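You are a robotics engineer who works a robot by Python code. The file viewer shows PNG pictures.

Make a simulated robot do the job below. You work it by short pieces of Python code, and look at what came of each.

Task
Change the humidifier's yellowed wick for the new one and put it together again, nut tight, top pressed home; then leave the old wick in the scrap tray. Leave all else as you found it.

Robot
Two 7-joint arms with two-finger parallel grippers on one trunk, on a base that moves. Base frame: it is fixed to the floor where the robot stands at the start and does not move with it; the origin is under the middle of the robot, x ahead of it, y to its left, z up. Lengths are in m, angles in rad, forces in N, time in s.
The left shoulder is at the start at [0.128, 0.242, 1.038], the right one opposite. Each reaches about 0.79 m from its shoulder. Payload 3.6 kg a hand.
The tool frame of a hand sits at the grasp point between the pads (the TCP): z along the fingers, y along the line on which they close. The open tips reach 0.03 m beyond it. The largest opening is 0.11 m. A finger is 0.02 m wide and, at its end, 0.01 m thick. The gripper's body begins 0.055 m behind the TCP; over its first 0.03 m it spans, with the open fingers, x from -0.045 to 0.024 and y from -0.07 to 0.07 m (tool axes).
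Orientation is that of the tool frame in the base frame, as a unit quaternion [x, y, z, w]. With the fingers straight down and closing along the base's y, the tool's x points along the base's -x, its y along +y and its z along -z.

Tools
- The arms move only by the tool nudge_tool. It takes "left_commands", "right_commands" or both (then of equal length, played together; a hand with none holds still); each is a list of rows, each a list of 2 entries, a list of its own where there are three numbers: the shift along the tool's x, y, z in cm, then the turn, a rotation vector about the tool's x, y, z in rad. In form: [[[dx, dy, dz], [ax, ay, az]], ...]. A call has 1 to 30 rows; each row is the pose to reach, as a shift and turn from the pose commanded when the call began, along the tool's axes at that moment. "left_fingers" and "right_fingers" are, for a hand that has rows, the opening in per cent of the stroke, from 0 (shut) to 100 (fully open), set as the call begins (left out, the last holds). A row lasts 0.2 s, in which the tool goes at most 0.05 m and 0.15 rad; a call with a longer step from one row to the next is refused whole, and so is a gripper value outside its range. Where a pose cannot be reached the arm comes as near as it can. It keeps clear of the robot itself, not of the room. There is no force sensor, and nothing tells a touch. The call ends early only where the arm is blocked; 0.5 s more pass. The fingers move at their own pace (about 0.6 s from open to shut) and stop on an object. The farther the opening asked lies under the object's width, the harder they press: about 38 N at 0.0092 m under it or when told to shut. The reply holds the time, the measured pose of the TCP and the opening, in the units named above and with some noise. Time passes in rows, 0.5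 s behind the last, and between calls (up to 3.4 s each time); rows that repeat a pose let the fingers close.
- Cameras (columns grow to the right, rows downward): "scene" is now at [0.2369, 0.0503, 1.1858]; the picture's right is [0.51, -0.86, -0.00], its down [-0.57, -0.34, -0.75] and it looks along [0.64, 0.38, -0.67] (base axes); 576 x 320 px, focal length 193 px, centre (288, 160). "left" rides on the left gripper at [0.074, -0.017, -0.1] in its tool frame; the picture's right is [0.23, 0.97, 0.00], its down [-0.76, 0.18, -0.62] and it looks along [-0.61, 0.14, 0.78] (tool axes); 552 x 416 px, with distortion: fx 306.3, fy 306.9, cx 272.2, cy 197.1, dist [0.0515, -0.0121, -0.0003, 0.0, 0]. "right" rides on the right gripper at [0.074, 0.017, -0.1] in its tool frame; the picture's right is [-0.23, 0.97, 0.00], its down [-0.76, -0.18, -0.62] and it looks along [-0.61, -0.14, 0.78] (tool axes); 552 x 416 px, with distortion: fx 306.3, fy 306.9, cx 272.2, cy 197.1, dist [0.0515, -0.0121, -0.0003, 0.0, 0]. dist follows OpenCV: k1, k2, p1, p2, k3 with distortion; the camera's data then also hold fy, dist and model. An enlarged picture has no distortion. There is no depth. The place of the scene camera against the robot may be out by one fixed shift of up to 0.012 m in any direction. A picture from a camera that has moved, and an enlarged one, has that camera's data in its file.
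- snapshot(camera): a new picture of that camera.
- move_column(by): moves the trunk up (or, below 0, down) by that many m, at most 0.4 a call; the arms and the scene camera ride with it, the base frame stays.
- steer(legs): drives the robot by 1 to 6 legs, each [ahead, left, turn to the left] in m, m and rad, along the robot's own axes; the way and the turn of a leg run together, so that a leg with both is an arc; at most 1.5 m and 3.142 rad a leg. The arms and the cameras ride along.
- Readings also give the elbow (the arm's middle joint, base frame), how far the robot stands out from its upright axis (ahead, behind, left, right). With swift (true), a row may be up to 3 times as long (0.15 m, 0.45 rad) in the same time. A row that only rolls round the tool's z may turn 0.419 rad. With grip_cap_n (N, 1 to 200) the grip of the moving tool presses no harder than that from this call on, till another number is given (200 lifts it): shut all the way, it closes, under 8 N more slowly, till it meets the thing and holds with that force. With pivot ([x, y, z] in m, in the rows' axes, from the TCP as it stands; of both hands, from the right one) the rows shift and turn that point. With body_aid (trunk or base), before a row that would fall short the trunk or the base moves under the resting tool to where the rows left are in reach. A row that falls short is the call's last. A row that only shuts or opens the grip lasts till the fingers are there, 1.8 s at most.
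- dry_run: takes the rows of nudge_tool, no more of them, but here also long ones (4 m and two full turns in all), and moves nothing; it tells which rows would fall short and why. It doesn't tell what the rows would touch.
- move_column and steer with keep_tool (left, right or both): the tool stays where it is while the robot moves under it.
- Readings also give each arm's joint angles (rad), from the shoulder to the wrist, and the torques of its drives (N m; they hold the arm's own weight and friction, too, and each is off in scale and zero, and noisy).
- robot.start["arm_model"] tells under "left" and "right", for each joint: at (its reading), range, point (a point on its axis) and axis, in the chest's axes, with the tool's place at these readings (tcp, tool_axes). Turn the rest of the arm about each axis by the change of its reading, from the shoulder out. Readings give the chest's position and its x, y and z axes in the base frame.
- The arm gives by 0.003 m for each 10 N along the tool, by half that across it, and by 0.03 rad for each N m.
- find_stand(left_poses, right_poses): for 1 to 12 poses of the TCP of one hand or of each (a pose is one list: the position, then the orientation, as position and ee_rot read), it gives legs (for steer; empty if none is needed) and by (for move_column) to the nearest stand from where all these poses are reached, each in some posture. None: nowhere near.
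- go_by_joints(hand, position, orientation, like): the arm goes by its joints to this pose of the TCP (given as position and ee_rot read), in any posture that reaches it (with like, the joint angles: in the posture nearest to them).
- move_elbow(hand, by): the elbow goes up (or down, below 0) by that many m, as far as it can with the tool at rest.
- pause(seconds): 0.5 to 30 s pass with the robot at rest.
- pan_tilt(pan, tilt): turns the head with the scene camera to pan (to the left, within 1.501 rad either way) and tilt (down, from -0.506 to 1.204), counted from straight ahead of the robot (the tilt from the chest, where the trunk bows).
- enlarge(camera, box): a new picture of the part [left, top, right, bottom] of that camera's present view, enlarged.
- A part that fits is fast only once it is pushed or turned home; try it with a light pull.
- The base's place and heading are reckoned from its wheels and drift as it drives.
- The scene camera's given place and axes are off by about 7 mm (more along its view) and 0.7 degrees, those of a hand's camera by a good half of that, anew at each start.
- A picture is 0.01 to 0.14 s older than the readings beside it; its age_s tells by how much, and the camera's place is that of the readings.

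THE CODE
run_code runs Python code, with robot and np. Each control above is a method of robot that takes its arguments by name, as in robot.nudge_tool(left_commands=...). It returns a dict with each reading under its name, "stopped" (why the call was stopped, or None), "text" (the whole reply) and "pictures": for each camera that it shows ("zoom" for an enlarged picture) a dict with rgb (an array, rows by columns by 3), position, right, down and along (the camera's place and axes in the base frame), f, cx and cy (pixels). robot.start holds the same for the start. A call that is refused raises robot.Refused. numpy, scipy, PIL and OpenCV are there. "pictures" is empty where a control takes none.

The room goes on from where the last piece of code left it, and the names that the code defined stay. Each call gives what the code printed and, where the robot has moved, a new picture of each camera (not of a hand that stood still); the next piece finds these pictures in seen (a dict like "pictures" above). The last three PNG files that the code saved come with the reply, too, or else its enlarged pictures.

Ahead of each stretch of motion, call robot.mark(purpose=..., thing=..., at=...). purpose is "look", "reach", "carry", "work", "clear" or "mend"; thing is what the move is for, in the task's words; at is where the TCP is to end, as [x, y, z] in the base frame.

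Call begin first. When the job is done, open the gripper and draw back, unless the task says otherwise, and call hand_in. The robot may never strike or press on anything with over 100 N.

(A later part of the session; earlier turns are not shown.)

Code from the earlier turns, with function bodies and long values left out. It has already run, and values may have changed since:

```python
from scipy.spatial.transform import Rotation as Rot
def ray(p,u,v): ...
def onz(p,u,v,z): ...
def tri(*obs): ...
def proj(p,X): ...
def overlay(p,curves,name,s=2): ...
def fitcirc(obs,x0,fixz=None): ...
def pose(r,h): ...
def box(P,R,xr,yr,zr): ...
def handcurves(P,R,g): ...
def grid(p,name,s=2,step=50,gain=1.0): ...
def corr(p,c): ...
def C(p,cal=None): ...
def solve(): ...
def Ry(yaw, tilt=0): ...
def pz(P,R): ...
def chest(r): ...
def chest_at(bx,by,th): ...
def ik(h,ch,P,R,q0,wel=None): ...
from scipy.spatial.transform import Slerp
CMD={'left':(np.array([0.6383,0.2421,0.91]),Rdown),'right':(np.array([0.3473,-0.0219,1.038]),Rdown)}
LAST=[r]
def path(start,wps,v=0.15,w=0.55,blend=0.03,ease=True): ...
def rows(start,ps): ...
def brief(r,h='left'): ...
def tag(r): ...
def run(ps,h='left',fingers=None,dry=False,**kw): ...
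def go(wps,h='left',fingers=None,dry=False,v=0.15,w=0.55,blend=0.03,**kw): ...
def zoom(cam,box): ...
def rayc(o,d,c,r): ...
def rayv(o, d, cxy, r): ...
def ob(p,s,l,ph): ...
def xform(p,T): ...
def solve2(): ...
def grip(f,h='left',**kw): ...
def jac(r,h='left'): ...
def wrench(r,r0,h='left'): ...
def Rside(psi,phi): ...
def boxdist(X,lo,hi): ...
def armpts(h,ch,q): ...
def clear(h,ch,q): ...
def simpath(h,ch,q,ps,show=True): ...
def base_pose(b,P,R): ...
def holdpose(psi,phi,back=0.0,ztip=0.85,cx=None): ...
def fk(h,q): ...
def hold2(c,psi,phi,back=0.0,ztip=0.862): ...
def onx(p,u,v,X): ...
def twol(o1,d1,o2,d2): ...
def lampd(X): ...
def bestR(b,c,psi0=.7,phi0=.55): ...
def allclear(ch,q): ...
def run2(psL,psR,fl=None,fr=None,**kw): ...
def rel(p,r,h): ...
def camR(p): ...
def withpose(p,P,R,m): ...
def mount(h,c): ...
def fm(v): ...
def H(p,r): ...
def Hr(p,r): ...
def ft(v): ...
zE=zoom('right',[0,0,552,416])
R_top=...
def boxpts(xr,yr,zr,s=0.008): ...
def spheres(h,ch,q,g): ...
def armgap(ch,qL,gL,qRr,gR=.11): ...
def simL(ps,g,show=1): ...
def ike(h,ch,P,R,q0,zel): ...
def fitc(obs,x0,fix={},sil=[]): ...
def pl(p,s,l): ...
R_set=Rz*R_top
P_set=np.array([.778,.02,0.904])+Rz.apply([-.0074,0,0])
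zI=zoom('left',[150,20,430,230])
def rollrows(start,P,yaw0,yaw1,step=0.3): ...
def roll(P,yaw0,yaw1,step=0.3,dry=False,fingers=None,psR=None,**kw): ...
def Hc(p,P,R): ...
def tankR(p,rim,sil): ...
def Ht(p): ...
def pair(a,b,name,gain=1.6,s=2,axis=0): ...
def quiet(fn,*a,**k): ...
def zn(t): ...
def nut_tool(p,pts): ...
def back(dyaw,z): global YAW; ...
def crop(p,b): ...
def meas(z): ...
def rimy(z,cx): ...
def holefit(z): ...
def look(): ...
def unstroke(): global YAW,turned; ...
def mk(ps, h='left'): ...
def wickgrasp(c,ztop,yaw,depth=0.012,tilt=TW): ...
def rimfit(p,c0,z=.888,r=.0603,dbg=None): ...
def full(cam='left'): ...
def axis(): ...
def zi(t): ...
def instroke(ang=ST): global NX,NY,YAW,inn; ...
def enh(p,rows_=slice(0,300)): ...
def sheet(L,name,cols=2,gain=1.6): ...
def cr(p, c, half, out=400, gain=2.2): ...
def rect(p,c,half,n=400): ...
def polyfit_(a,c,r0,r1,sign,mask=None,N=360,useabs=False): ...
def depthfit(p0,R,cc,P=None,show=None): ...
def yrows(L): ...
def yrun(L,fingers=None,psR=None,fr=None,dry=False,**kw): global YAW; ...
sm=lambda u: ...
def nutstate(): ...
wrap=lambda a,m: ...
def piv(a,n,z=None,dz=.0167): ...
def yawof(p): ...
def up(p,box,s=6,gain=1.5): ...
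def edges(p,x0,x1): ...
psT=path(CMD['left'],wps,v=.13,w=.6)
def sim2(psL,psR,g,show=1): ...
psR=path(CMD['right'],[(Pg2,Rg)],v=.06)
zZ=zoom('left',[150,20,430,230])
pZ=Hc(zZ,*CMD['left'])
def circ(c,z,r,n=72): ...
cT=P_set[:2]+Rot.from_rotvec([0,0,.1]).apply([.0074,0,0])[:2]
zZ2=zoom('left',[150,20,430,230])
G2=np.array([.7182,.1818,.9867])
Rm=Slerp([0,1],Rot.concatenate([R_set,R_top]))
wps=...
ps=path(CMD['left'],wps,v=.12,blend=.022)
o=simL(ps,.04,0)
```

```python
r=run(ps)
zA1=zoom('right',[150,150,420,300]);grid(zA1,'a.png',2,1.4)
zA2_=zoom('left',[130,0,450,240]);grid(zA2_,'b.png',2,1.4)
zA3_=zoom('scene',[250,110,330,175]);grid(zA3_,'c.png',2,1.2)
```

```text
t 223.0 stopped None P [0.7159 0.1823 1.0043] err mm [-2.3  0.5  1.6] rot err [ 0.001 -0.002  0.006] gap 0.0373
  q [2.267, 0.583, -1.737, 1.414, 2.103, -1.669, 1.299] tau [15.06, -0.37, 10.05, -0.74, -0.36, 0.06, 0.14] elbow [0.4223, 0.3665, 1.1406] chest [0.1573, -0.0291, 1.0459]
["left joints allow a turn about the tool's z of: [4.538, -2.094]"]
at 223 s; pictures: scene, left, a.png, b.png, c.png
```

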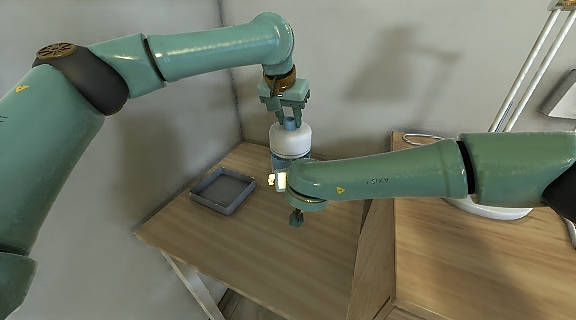

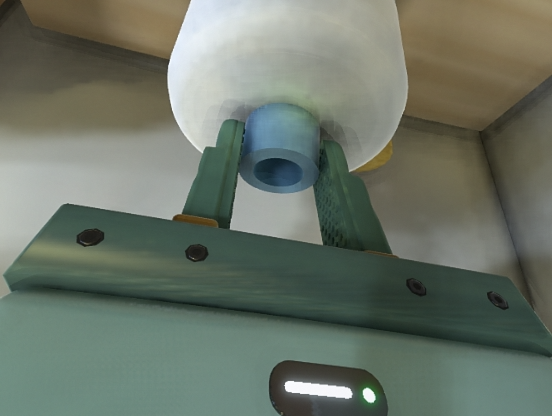

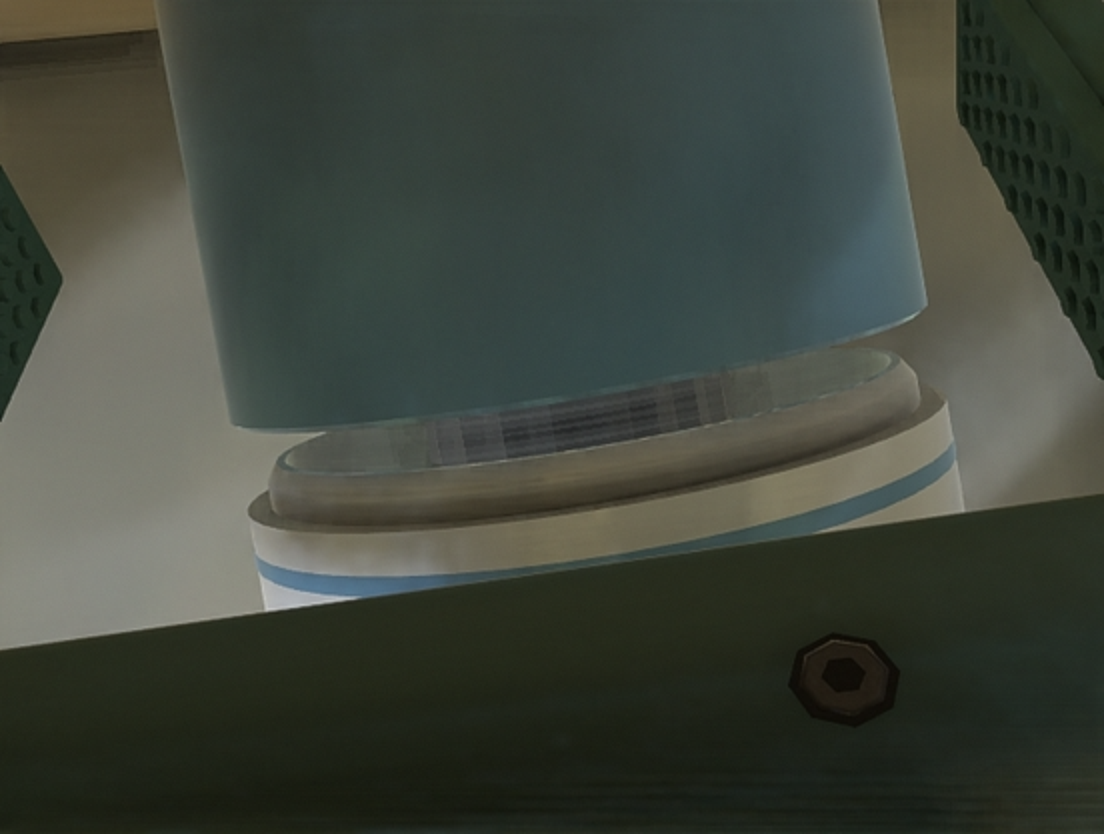

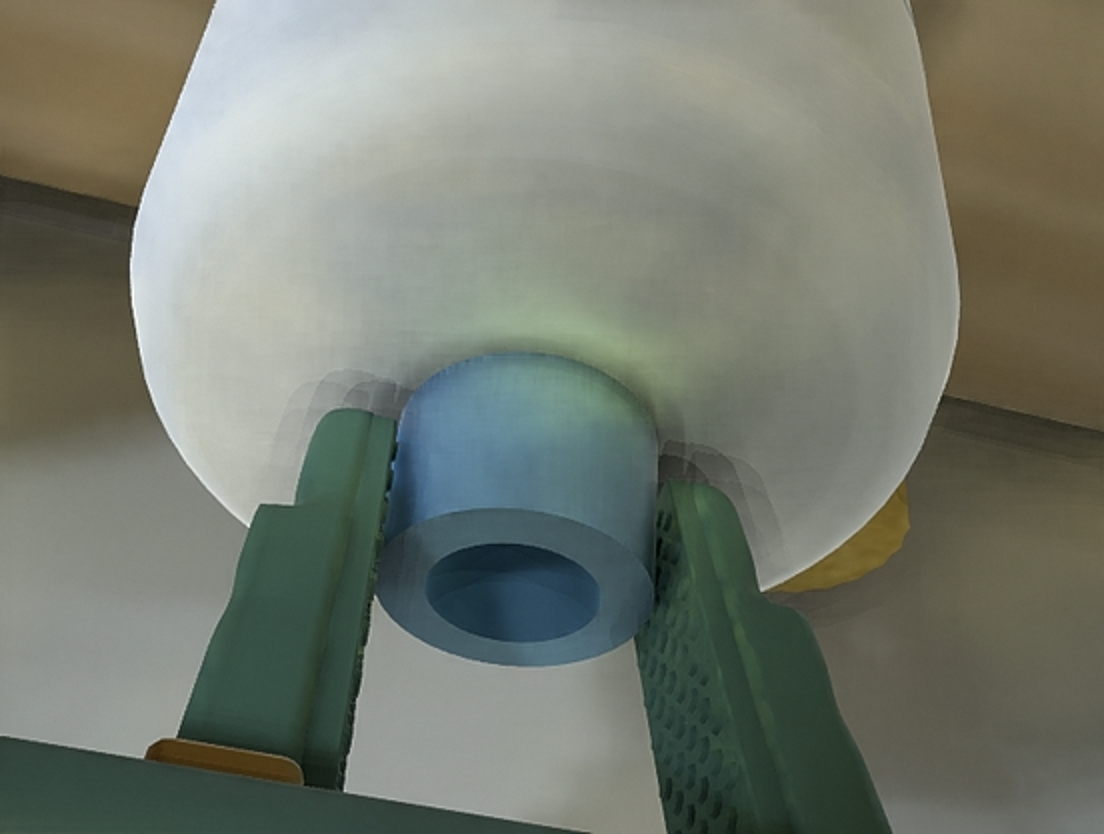

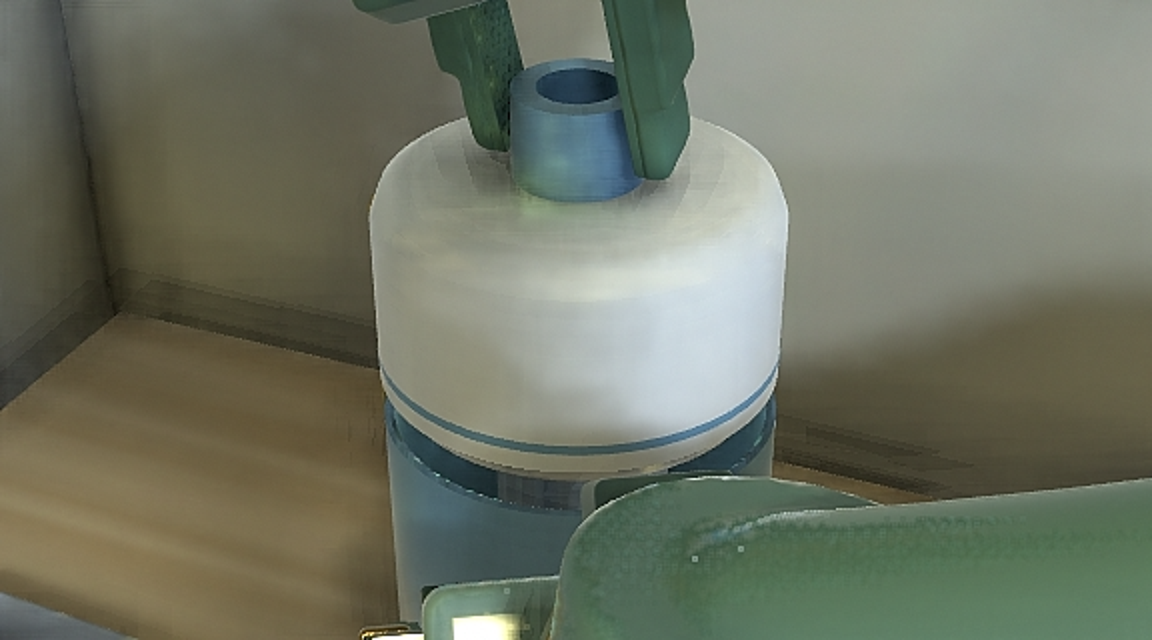

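```python
pR=Hr(zA1,LAST[0]) if False else Hc(zA1,*CMD['right'])
sil_t=pl(pR,2,[(158,10),(195,215),(229,410),(880,10),(903,155),(925,295)])
print('tank',fitc(pl(pR,2,[(240,428),(300,432),(400,424),(500,411),(700,376),(800,353),(900,322)]),[.727,.182,.0603,.888],{2:(.0603,.01)},sil_t))
sil_p=pl(pR,2,[(250,520),(265,605),(948,410),(963,505)])
print('top shoulder',fitc(pl(pR,2,[(260,521),(330,532),(450,529),(600,508),(750,477),(880,437),(935,413)]),[.727,.182,.0603,.904],{2:(.0603,.01)},sil_p))
print('lip',fitc(pl(pR,2,[(277,463),(330,474),(450,467),(600,445),(750,415),(860,384),(901,359),(865,346),(310,438)]),[.727,.182,.054,.896]))
grid(zE,'a.png',2,1.4)
```

```text
tank (array([0.7281, 0.184 , 0.0603, 0.8888]), array([-0.4, -0. ,  0.1,  0.2,  0.2,  0.1, -0.2, -0.1, -0. ,  0.3,  0.2,
        0. , -0.2, -0. ]))
top shoulder (array([0.7272, 0.1837, 0.0603, 0.9033]), array([-0.2, -0.1,  0.2,  0. , -0. , -0.2,  0.3,  0. ,  0.1,  0. , -0.1,
       -0. ]))
lip (array([0.5237, 0.0902, 0.    , 0.87  ]), array([ 0., -0., -0., -0., -0.,  0.,  0., -0.,  0.]))
at 223 s; pictures: a.png
```

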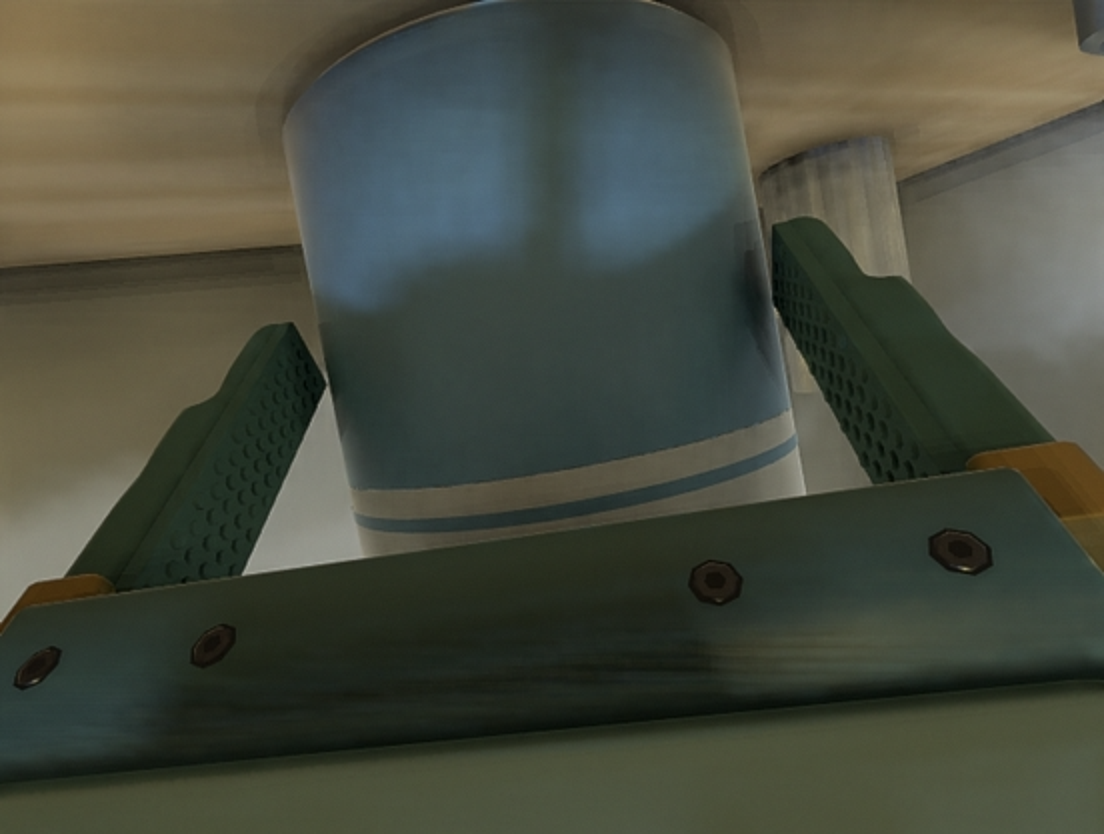

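```python
G3=np.array([.7191,.1821,.9882])
robot.mark(purpose="work",thing="top",at=[float(a) for a in G3])
ps=[(G3+[0,0,d],R_top) for d in [.0125,.009,.006,.003,0,-.003,-.0055,-.0075]]
r=run(ps)
zB1_=zoom('right',[150,150,420,300]);grid(zB1_,'a.png',2,1.4)
zB2_=zoom('left',[150,20,430,230]);pair(zZ2,zB2_,'b.png',1.2)
zB3_=zoom('scene',[250,110,330,175]);grid(zB3_,'c.png',2,1.2)
```

```text
t 224.8 stopped None P [0.7185 0.1838 0.9881] err mm [-0.6  1.7  7.4] rot err [-0.001 -0.004  0.004] gap 0.0373
  q [2.236, 0.592, -1.738, 1.431, 2.065, -1.637, 1.299] tau [9.16, -0.75, 4.2, 0.21, 0.28, -0.38, 0.1] elbow [0.4226, 0.3673, 1.1329] chest [0.1557, -0.0304, 1.0462]
["left joints allow a turn about the tool's z of: [4.538, -2.094]"]
at 225 s; pictures: scene, left, a.png, b.png, c.png
```

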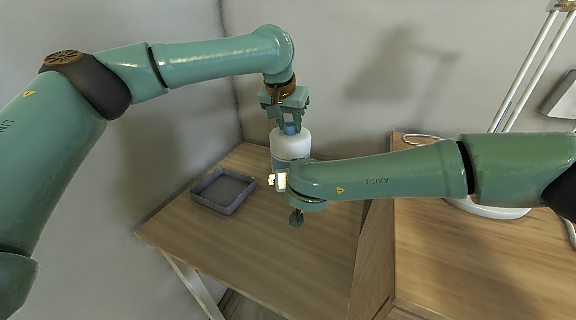

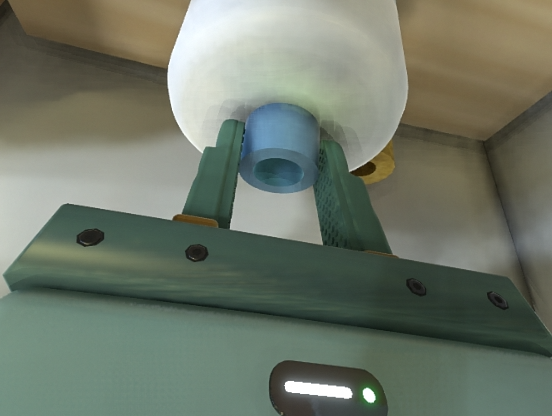

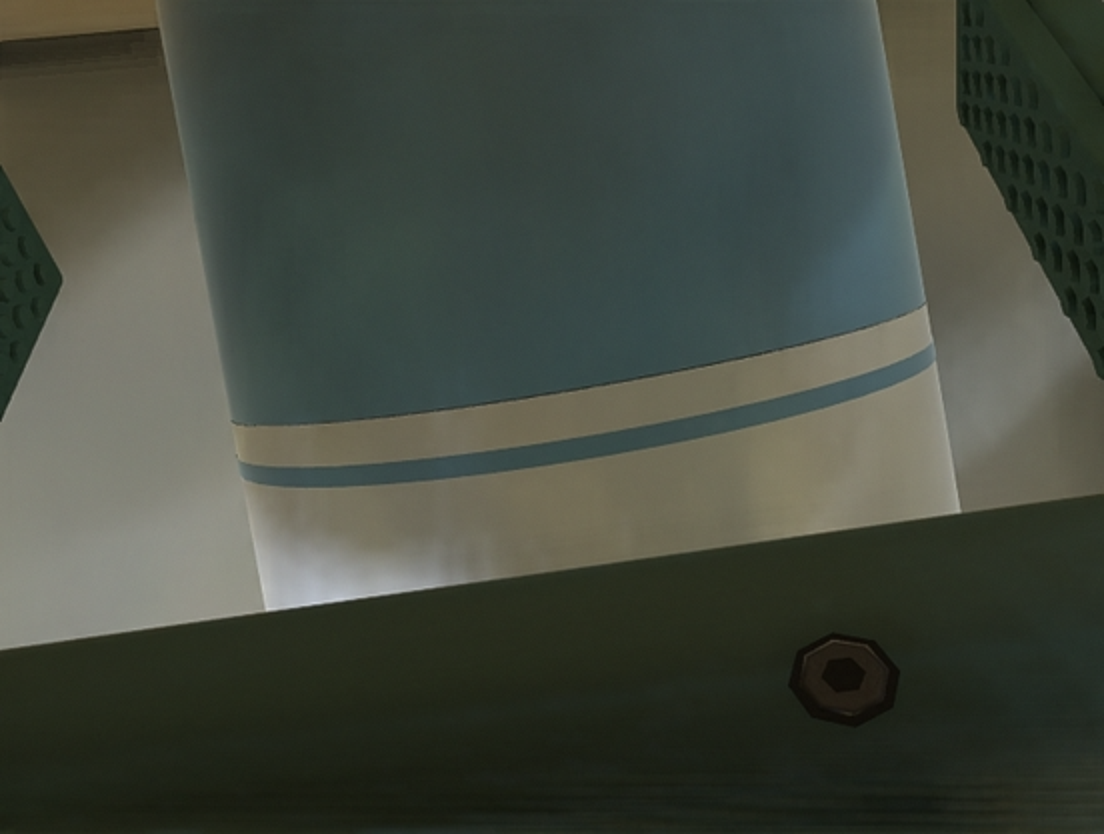

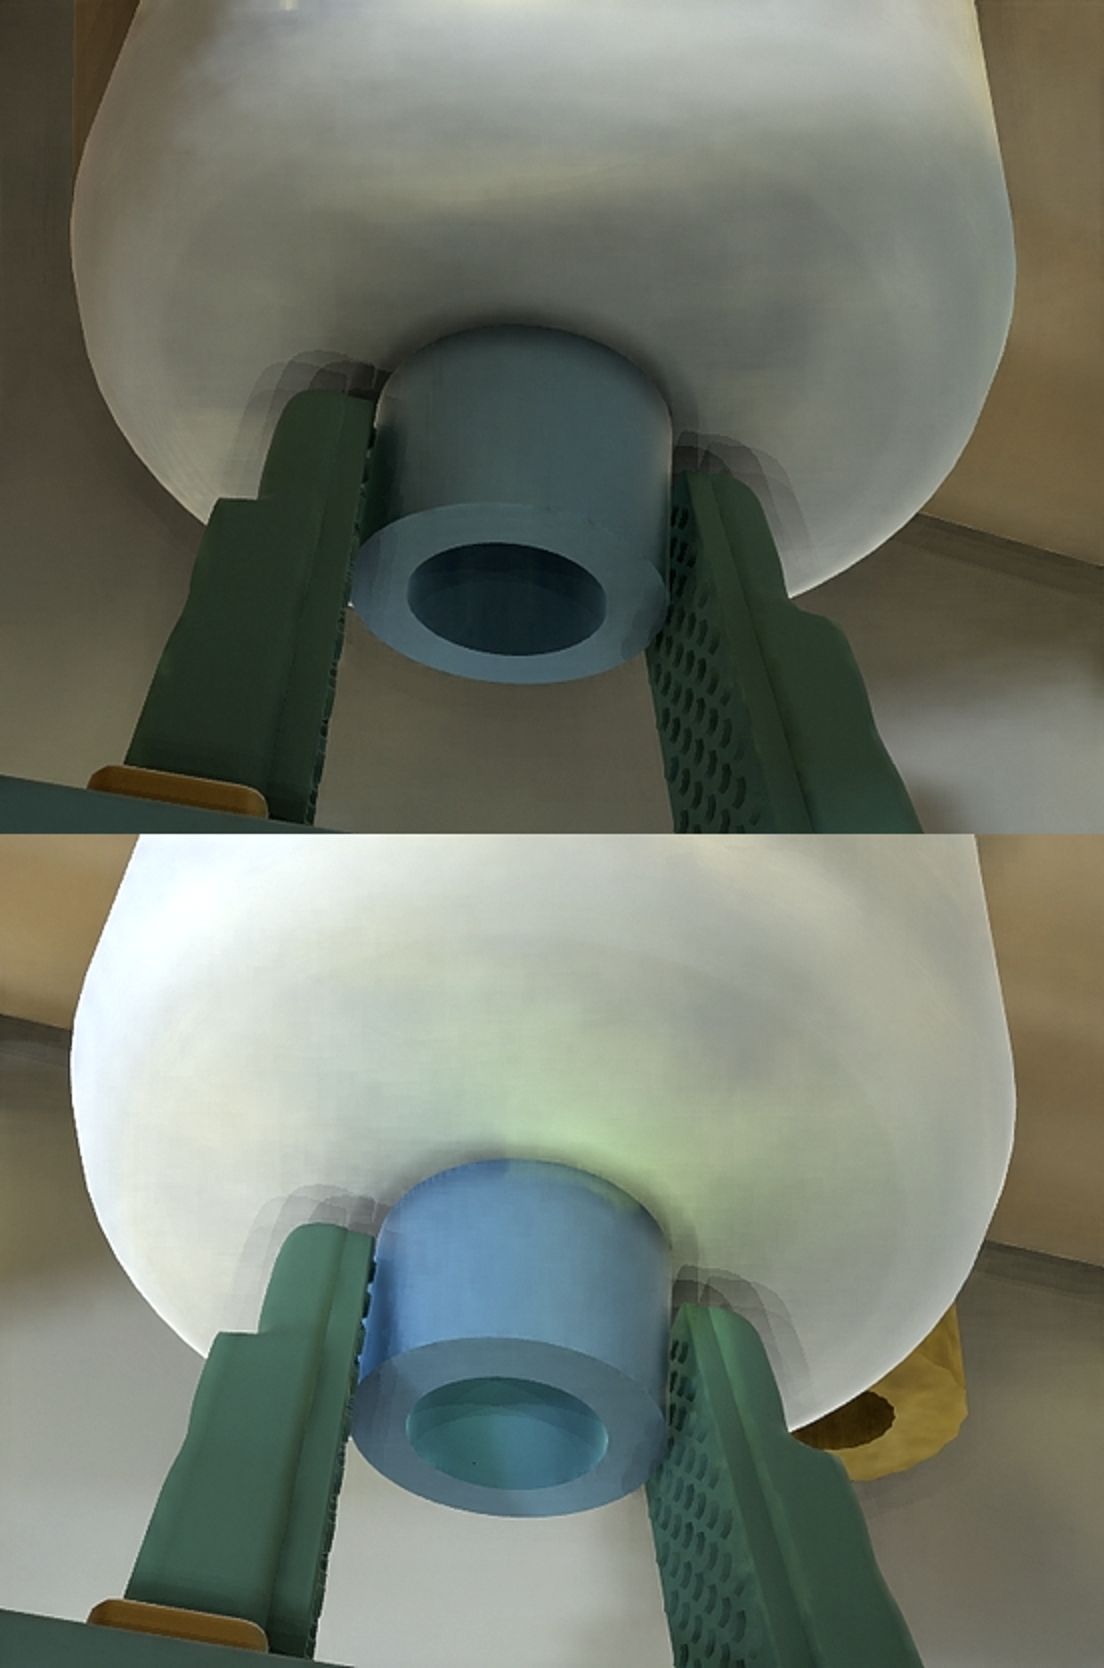

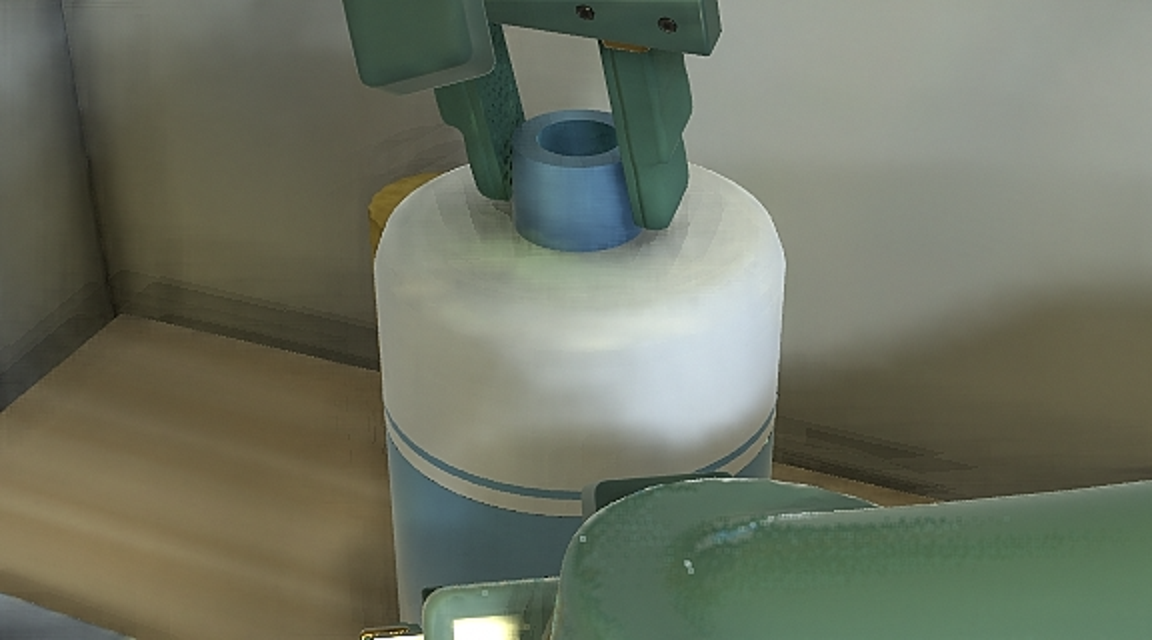

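```python
zb0=zoom('right',[150,20,420,223])
ps=[(G3+[0,0,d],R_top) for d in [-.003,.001,.004,.0055]]
r=run(ps)
zb1=zoom('right',[150,20,420,223]);zb2=zoom('right',[150,150,420,300])
pair(zb0,zb1,'a.png',1.4);grid(zb2,'b.png',2,1.4)
```

```text
t 226.1 stopped None P [0.7179 0.1844 0.9927] err mm [-1.2  2.3 -1. ] rot err [0.001 0.002 0.004] gap 0.0373
  q [2.246, 0.588, -1.735, 1.422, 2.079, -1.651, 1.299] tau [18.58, -0.51, 12.65, -0.79, -0.44, 0.01, 0.14] elbow [0.4216, 0.368, 1.1329] chest [0.1578, -0.0294, 1.0463]
["left joints allow a turn about the tool's z of: [4.538, -2.094]"]
at 226 s; pictures: scene, left, a.png, b.png
```

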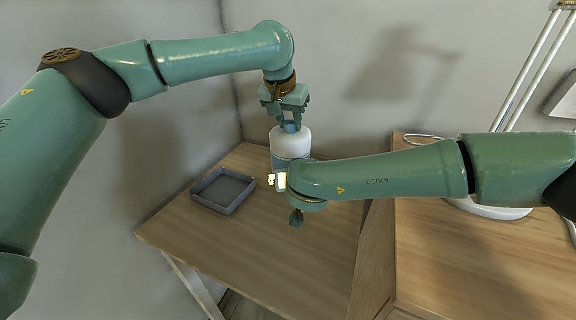

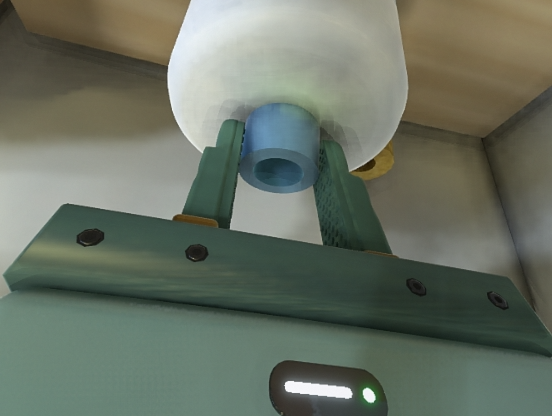

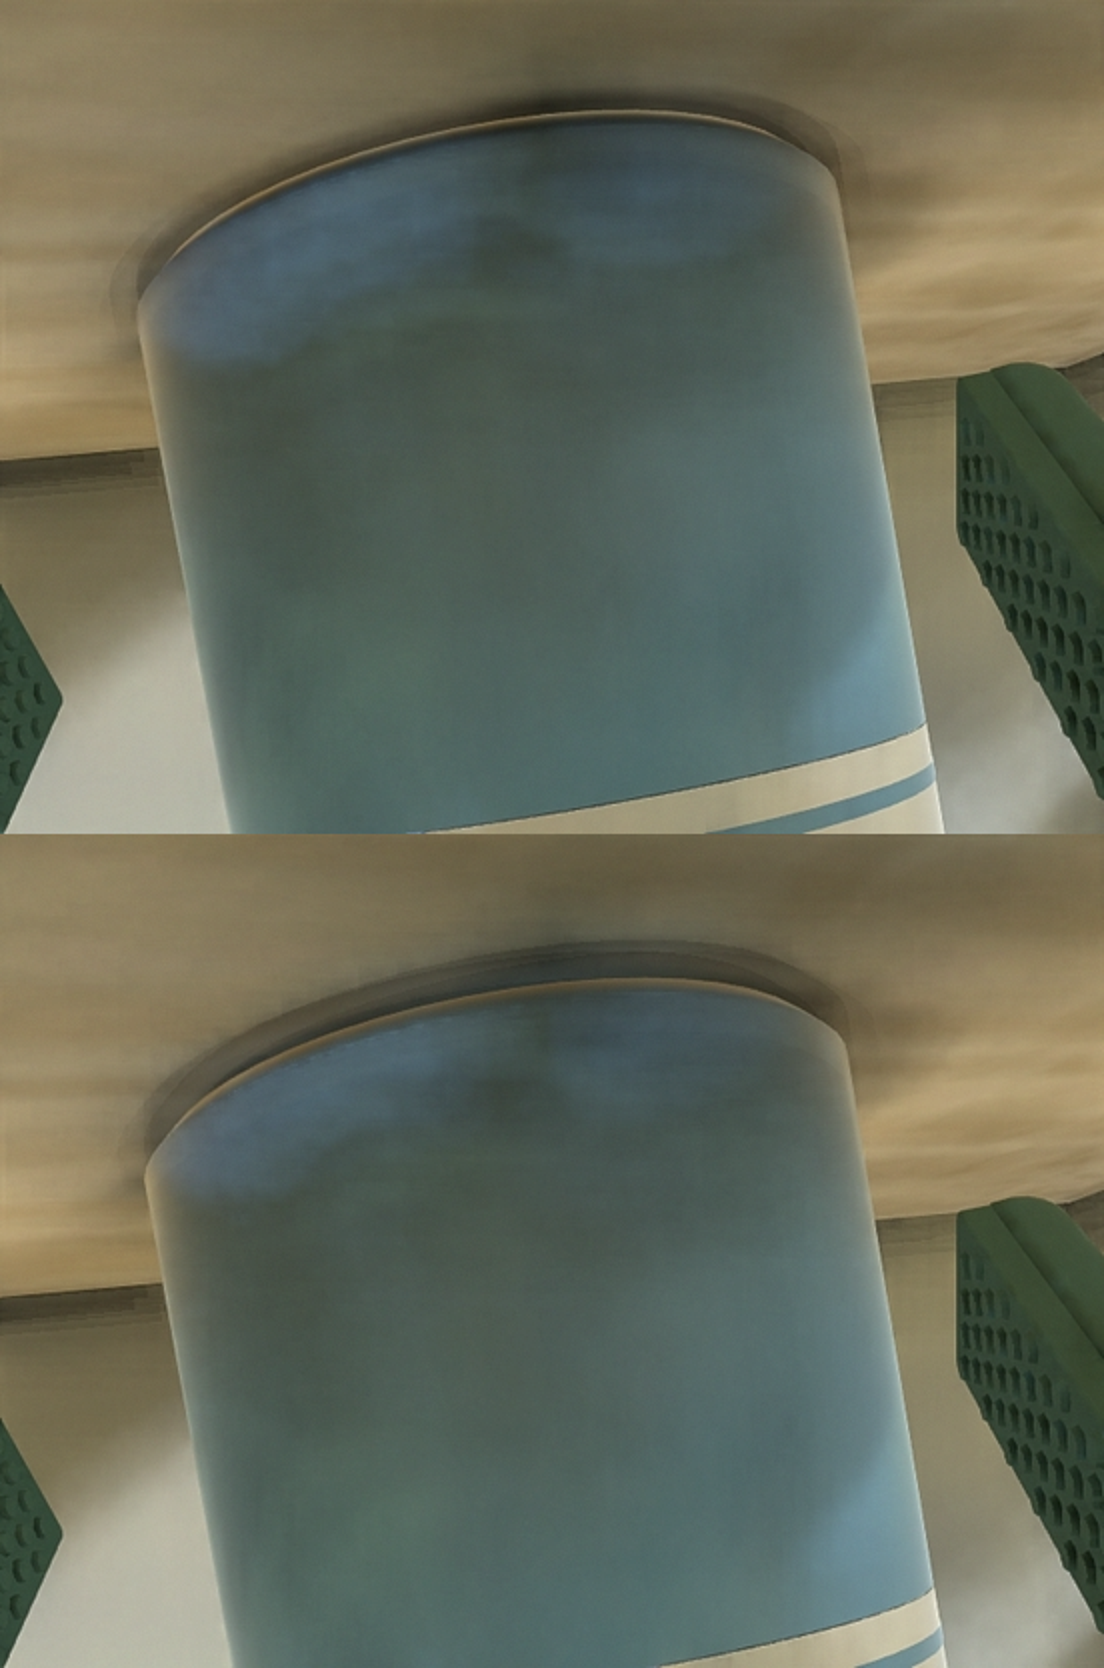

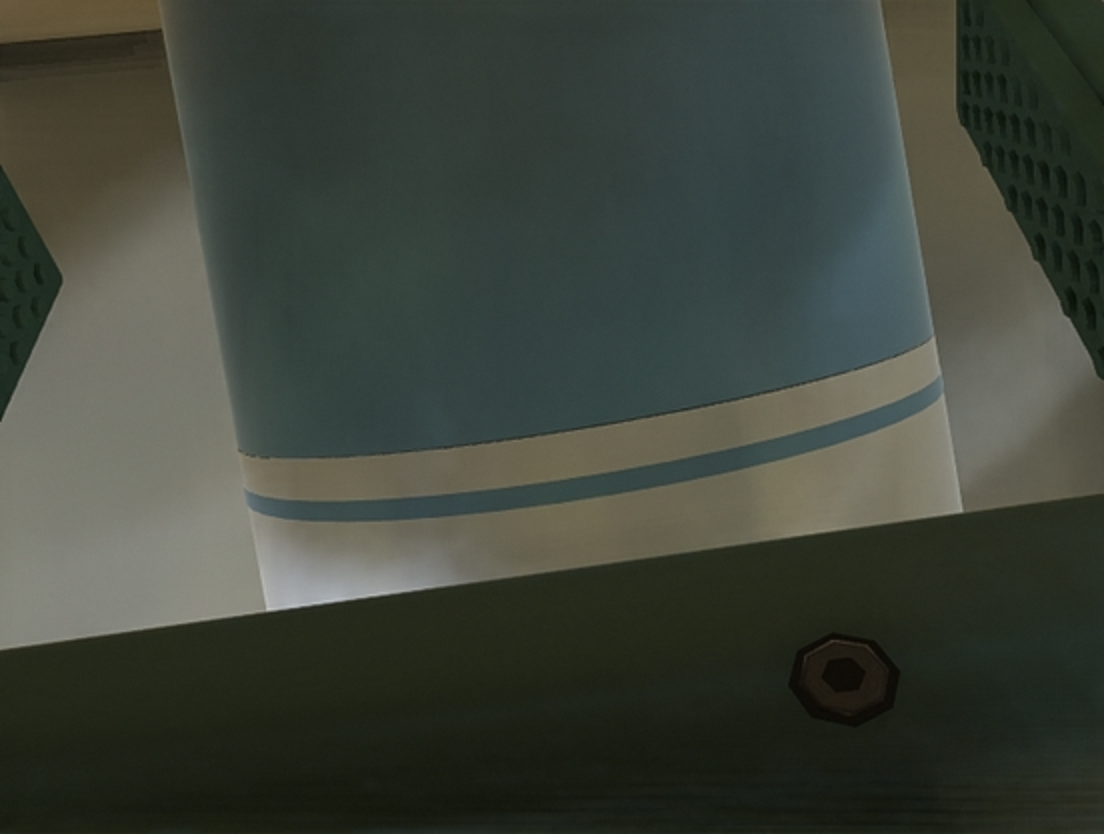

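```python
ps=[(G3+[0,0,d],R_top) for d in [.003,0,-.002]]
r=run(ps)
robot.mark(purpose="clear",thing="top",at=[float(G3[0]),float(G3[1]),1.03])
r=grip(62)
zb3=zoom('right',[150,20,420,290]);grid(zb3,'a.png',2,1.4)
```

```text
t 227.0 stopped None P [0.7171 0.1839 0.9888] err mm [-2.   1.8  2.6] rot err [-0.001 -0.006  0.004] gap 0.0373
  q [2.238, 0.593, -1.735, 1.435, 2.063, -1.639, 1.302] tau [13.92, 0.03, 9.47, 0.37, -0.16, -0.04, 0.12] elbow [0.4233, 0.3707, 1.1323] chest [0.1573, -0.0295, 1.0466]
["left joints allow a turn about the tool's z of: [4.538, -2.094]"]
t 227.7 stopped None P [0.718  0.1828 0.9866] err mm [-1.1  0.7  0.4] rot err [-0.001 -0.006  0.004] gap 0.0682
  q [2.234, 0.595, -1.737, 1.438, 2.059, -1.635, 1.304] tau [14.55, 0.22, 9.56, -0.38, -0.27, -0.1, 0.06] elbow [0.4236, 0.3708, 1.1318] chest [0.1565, -0.0302, 1.046]
["left joints allow a turn about the tool's z of: [4.538, -2.094]"]
at 228 s; pictures: scene, left, a.png
```

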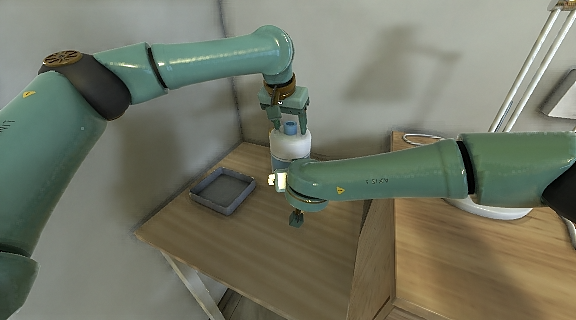

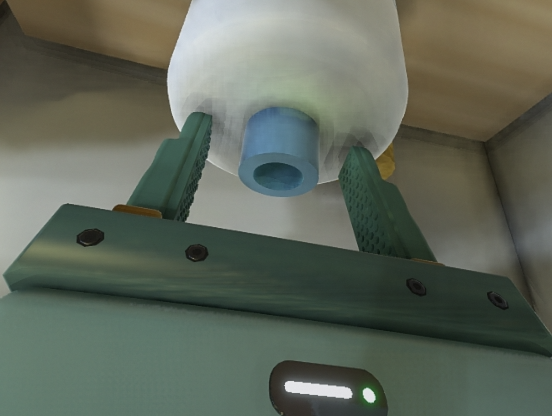

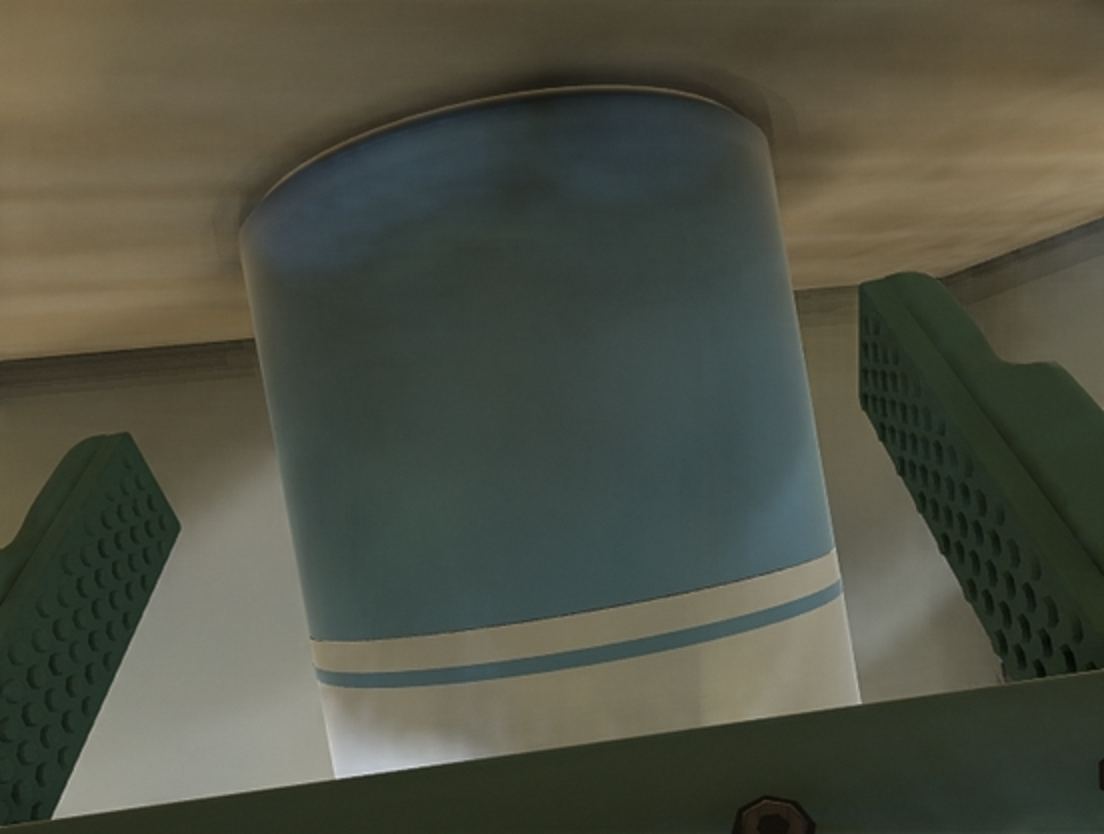

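```python
HU=np.array([.7268,.182]);OW2=np.array([.813,.269]);TR=np.array([.573,.327])
def cyld(X,c,r,zt):
    a=np.linalg.norm(X[:,:2]-c,axis=1)-r;b=X[:,2]-zt
    return np.where((a>0)&(b>0),np.hypot(a,b),np.maximum(a,b))
def envL(ch,q,g):
    X,rad=spheres('left',ch,q,g)
    return dict(hum=round(float(np.minimum(cyld(X,HU,.0603,.953),cyld(X,HU,.019,.977)).__sub__(rad).min()),3),lw=round(float((.483-X[:,1]-rad).min()),3),bw=round(float((.89-X[:,0]-rad).min()),3))
r=LAST[0];ch=chest(r);qL=np.array(r['left_joint angles'])
def chain(q,start,wps,v=.3,w=1.5):
    out=[]
    for P,R in path(start,wps,v=v,w=w,ease=False):
        q,e,el=ik('left',ch,P,R,q);out.append((q,e,el))
    return out
for yaw,tilt in [(-.8,.3),(-.6,.3),(-.4,.3),(-.6,.45),(-.4,.45),(-.3,.3),(-.3,.2),(0,.2),(0,.1),(-.3,.1),(-.6,.15),(-1,.1),(-2.9,-.3),(-2.7,-.3),(-3.1,-.3),(-3.1,-.45),(-2.8,-.45)]:
    P,R=wickgrasp(OW2,.897,yaw,tilt=tilt)
    o=chain(qL,CMD['left'],[(P+[0,0,.1],R),(P,R)]);q,e,el=o[-1]
    print(yaw,tilt,'e %.1f'%max(a[1] for a in o),'el',el.round(3),'maxy %.3f'%max(a[2][1] for a in o),envL(ch,q,.07),q.round(2))
```

```text
-0.8 0.3 e 13.2 el [0.476 0.264 1.062] maxy 0.363 {'hum': 0.002, 'lw': 0.117, 'bw': 0.026} [ 1.96  0.23 -1.71  0.19  2.46 -1.7  -0.36]
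-0.6 0.3 e 5.7 el [0.477 0.26  1.062] maxy 0.355 {'hum': 0.0, 'lw': 0.129, 'bw': 0.025} [ 1.95  0.22 -1.63  0.19  2.32 -1.68 -0.16]
-0.4 0.3 e 0.0 el [0.468 0.3   1.062] maxy 0.354 {'hum': -0.006, 'lw': 0.125, 'bw': 0.034} [ 1.95  0.35 -1.57  0.51  2.15 -1.62  0.2 ]
-0.6 0.45 e 0.0 el [0.451 0.346 1.049] maxy 0.370 {'hum': 0.001, 'lw': 0.079, 'bw': 0.035} [ 1.9   0.51 -1.47  0.73  2.11 -1.48 -0.  ]
-0.4 0.45 e 0.0 el [0.446 0.356 1.053] maxy 0.369 {'hum': -0.007, 'lw': 0.069, 'bw': 0.042} [ 1.92  0.54 -1.54  0.85  2.02 -1.4   0.27]
-0.3 0.3 e 0.0 el [0.466 0.305 1.063] maxy 0.353 {'hum': -0.006, 'lw': 0.12, 'bw': 0.039} [ 1.96  0.37 -1.59  0.56  2.12 -1.6   0.34]
-0.3 0.2 e 13.1 el [0.479 0.247 1.065] maxy 0.342 {'hum': -0.003, 'lw': 0.142, 'bw': 0.038} [ 1.99  0.17 -1.95  0.19  2.52 -1.69  0.19]
0 0.2 e 10.5 el [0.479 0.241 1.065] maxy 0.339 {'hum': -0.003, 'lw': 0.154, 'bw': 0.052} [ 1.99  0.15 -1.96  0.19  2.47 -1.68  0.51]
0 0.1 e 28.0 el [0.479 0.24  1.065] maxy 0.328 {'hum': -0.002, 'lw': 0.156, 'bw': 0.06} [ 1.99  0.15 -1.94  0.19  2.49 -1.78  0.56]
-0.3 0.1 e 29.2 el [0.479 0.243 1.065] maxy 0.331 {'hum': -0.008, 'lw': 0.147, 'bw': 0.045} [ 1.99  0.16 -1.97  0.19  2.55 -1.78  0.25]
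-0.6 0.15 e 25.3 el [0.478 0.249 1.065] maxy 0.339 {'hum': -0.004, 'lw': 0.141, 'bw': 0.034} [ 1.99  0.18 -1.92  0.19  2.54 -1.76 -0.08]
-1 0.1 e 39.4 el [0.478 0.248 1.065] maxy 0.356 {'hum': -0.008, 'lw': 0.123, 'bw': 0.036} [ 1.98  0.18 -1.8   0.19  2.46 -1.84 -0.44]
-2.9 -0.3 e 0.0 el [0.469 0.298 1.053] maxy 0.366 {'hum': -0.013, 'lw': 0.127, 'bw': 0.015} [ 1.9   0.34 -1.41  0.63  1.83 -1.71 -2.12]
-2.7 -0.3 e 1.6 el [0.473 0.285 1.056] maxy 0.364 {'hum': -0.009, 'lw': 0.14, 'bw': 0.019} [ 1.92  0.3  -1.46  0.57  1.83 -1.73 -1.92]
-3.1 -0.3 e 0.0 el [0.467 0.305 1.049] maxy 0.368 {'hum': -0.013, 'lw': 0.12, 'bw': 0.014} [ 1.88  0.37 -1.36  0.64  1.84 -1.7  -2.35]
-3.1 -0.45 e 0.0 el [0.449 0.351 1.036] maxy 0.366 {'hum': -0.023, 'lw': 0.074, 'bw': 0.033} [ 1.84  0.52 -1.36  0.97  1.7  -1.55 -2.23]
-2.8 -0.45 e 0.0 el [0.456 0.335 1.045] maxy 0.363 {'hum': -0.022, 'lw': 0.09, 'bw': 0.035} [ 1.88  0.47 -1.45  0.94  1.66 -1.61 -1.86]
at 228 s; pictures: none, as the robot has not moved
```

```python
def humd(X):
    return np.minimum(cyld(X,HU,.0603-.013,.951-.013)-.013,cyld(X,HU,.019,.977))
def envL(ch,q,g):
    X,rad=spheres('left',ch,q,g);d=humd(X)-rad;i=d.argmin()
    return dict(hum=round(float(d[i]),3),at=X[i].round(3),lw=round(float((.483-X[:,1]-rad).min()),3),bw=round(float((.89-X[:,0]-rad).min()),3))
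for tilt in [.3,.4,.5,.6]:
  for yaw in [-1.,-.8,-.6,-.4,-.2,0]:
    P,R=wickgrasp(OW2,.897,yaw,depth=.006,tilt=tilt)
    o=chain(qL,CMD['left'],[(P+[0,0,.1],R),(P,R)]);q,e,el=o[-1]
    print(yaw,tilt,'e %.1f'%max(a[1] for a in o),'el',el.round(3),'maxy %.3f'%max(a[2][1] for a in o),envL(ch,q,.07),'q4 %.2f'%q[3])
zs_=zoom('scene',[250,110,330,175]);pS=C(zs_)
overlay(pS,[circ(HU,.938,.0603),circ(HU,.951,.0473),circ(HU,.977,.019),circ(HU,.888,.0603),circ(OW2,.897,.0267)],'a.png')
```

```text
-1.0 0.3 e 23.6 el [0.476 0.266 1.065] maxy 0.365 {'hum': -0.002, 'at': array([0.765, 0.226, 0.88 ]), 'lw': 0.102, 'bw': 0.031} q4 0.19
-0.8 0.3 e 14.3 el [0.476 0.264 1.065] maxy 0.363 {'hum': 0.005, 'at': array([0.772, 0.23 , 0.921]), 'lw': 0.117, 'bw': 0.027} q4 0.19
-0.6 0.3 e 6.5 el [0.477 0.259 1.065] maxy 0.355 {'hum': 0.009, 'at': array([0.765, 0.239, 0.923]), 'lw': 0.129, 'bw': 0.026} q4 0.19
-0.4 0.3 e 5.0 el [0.478 0.24  1.073] maxy 0.353 {'hum': 0.005, 'at': array([0.753, 0.232, 0.954]), 'lw': 0.133, 'bw': 0.029} q4 0.08
-0.2 0.3 e 0.0 el [0.465 0.307 1.068] maxy 0.351 {'hum': 0.002, 'at': array([0.758, 0.219, 0.953]), 'lw': 0.118, 'bw': 0.044} q4 0.59
0 0.3 e 0.0 el [0.465 0.306 1.072] maxy 0.348 {'hum': 0.002, 'at': array([0.769, 0.209, 0.953]), 'lw': 0.119, 'bw': 0.055} q4 0.63
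-1.0 0.4 e 16.5 el [0.474 0.275 1.061] maxy 0.371 {'hum': 0.002, 'at': array([0.771, 0.226, 0.882]), 'lw': 0.092, 'bw': 0.029} q4 0.19
-0.8 0.4 e 4.2 el [0.477 0.256 1.066] maxy 0.370 {'hum': 0.012, 'at': array([0.778, 0.233, 0.878]), 'lw': 0.106, 'bw': 0.024} q4 0.08
-0.6 0.4 e 0.0 el [0.458 0.329 1.056] maxy 0.365 {'hum': 0.008, 'at': array([0.744, 0.243, 0.951]), 'lw': 0.096, 'bw': 0.032} q4 0.63
-0.4 0.4 e 0.0 el [0.453 0.341 1.059] maxy 0.363 {'hum': -0.001, 'at': array([0.743, 0.233, 0.948]), 'lw': 0.084, 'bw': 0.041} q4 0.76
-0.2 0.4 e 0.0 el [0.451 0.344 1.065] maxy 0.361 {'hum': -0.003, 'at': array([0.752, 0.22 , 0.948]), 'lw': 0.081, 'bw': 0.051} q4 0.84
0 0.4 e 0.0 el [0.452 0.341 1.071] maxy 0.357 {'hum': -0.003, 'at': array([0.763, 0.209, 0.948]), 'lw': 0.084, 'bw': 0.061} q4 0.87
-1.0 0.5 e 10.0 el [0.473 0.284 1.057] maxy 0.377 {'hum': 0.006, 'at': array([0.775, 0.226, 0.885]), 'lw': 0.082, 'bw': 0.028} q4 0.19
-0.8 0.5 e 0.0 el [0.456 0.336 1.046] maxy 0.376 {'hum': 0.011, 'at': array([0.778, 0.232, 0.878]), 'lw': 0.089, 'bw': 0.029} q4 0.60
-0.6 0.5 e 0.0 el [0.445 0.359 1.047] maxy 0.375 {'hum': 0.008, 'at': array([0.739, 0.247, 0.947]), 'lw': 0.066, 'bw': 0.034} q4 0.80
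-0.4 0.5 e 0.0 el [0.439 0.368 1.053] maxy 0.373 {'hum': -0.004, 'at': array([0.738, 0.235, 0.943]), 'lw': 0.057, 'bw': 0.042} q4 0.93
-0.2 0.5 e 0.0 el [0.438 0.37  1.061] maxy 0.370 {'hum': -0.008, 'at': array([0.747, 0.221, 0.943]), 'lw': 0.055, 'bw': 0.05} q4 1.01
0 0.5 e 0.0 el [0.44  0.364 1.07 ] maxy 0.365 {'hum': -0.008, 'at': array([0.757, 0.217, 0.943]), 'lw': 0.061, 'bw': 0.06} q4 1.04
-1.0 0.6 e 4.7 el [0.473 0.284 1.054] maxy 0.383 {'hum': 0.009, 'at': array([0.779, 0.227, 0.887]), 'lw': 0.066, 'bw': 0.025} q4 0.13
-0.8 0.6 e 0.0 el [0.443 0.361 1.035] maxy 0.383 {'hum': 0.011, 'at': array([0.779, 0.231, 0.908]), 'lw': 0.064, 'bw': 0.028} q4 0.73
-0.6 0.6 e 0.0 el [0.432 0.381 1.038] maxy 0.383 {'hum': 0.007, 'at': array([0.741, 0.246, 0.947]), 'lw': 0.044, 'bw': 0.034} q4 0.93
-0.4 0.6 e 0.0 el [0.426 0.39  1.046] maxy 0.390 {'hum': -0.005, 'at': array([0.74 , 0.235, 0.942]), 'lw': 0.035, 'bw': 0.041} q4 1.06
-0.2 0.6 e 0.0 el [0.426 0.389 1.056] maxy 0.389 {'hum': -0.014, 'at': array([0.742, 0.222, 0.937]), 'lw': 0.036, 'bw': 0.05} q4 1.14
0 0.6 e 0.0 el [0.43  0.382 1.066] maxy 0.382 {'hum': -0.014, 'at': array([0.753, 0.217, 0.937]), 'lw': 0.043, 'bw': 0.06} q4 1.18
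at 228 s; pictures: a.png
```

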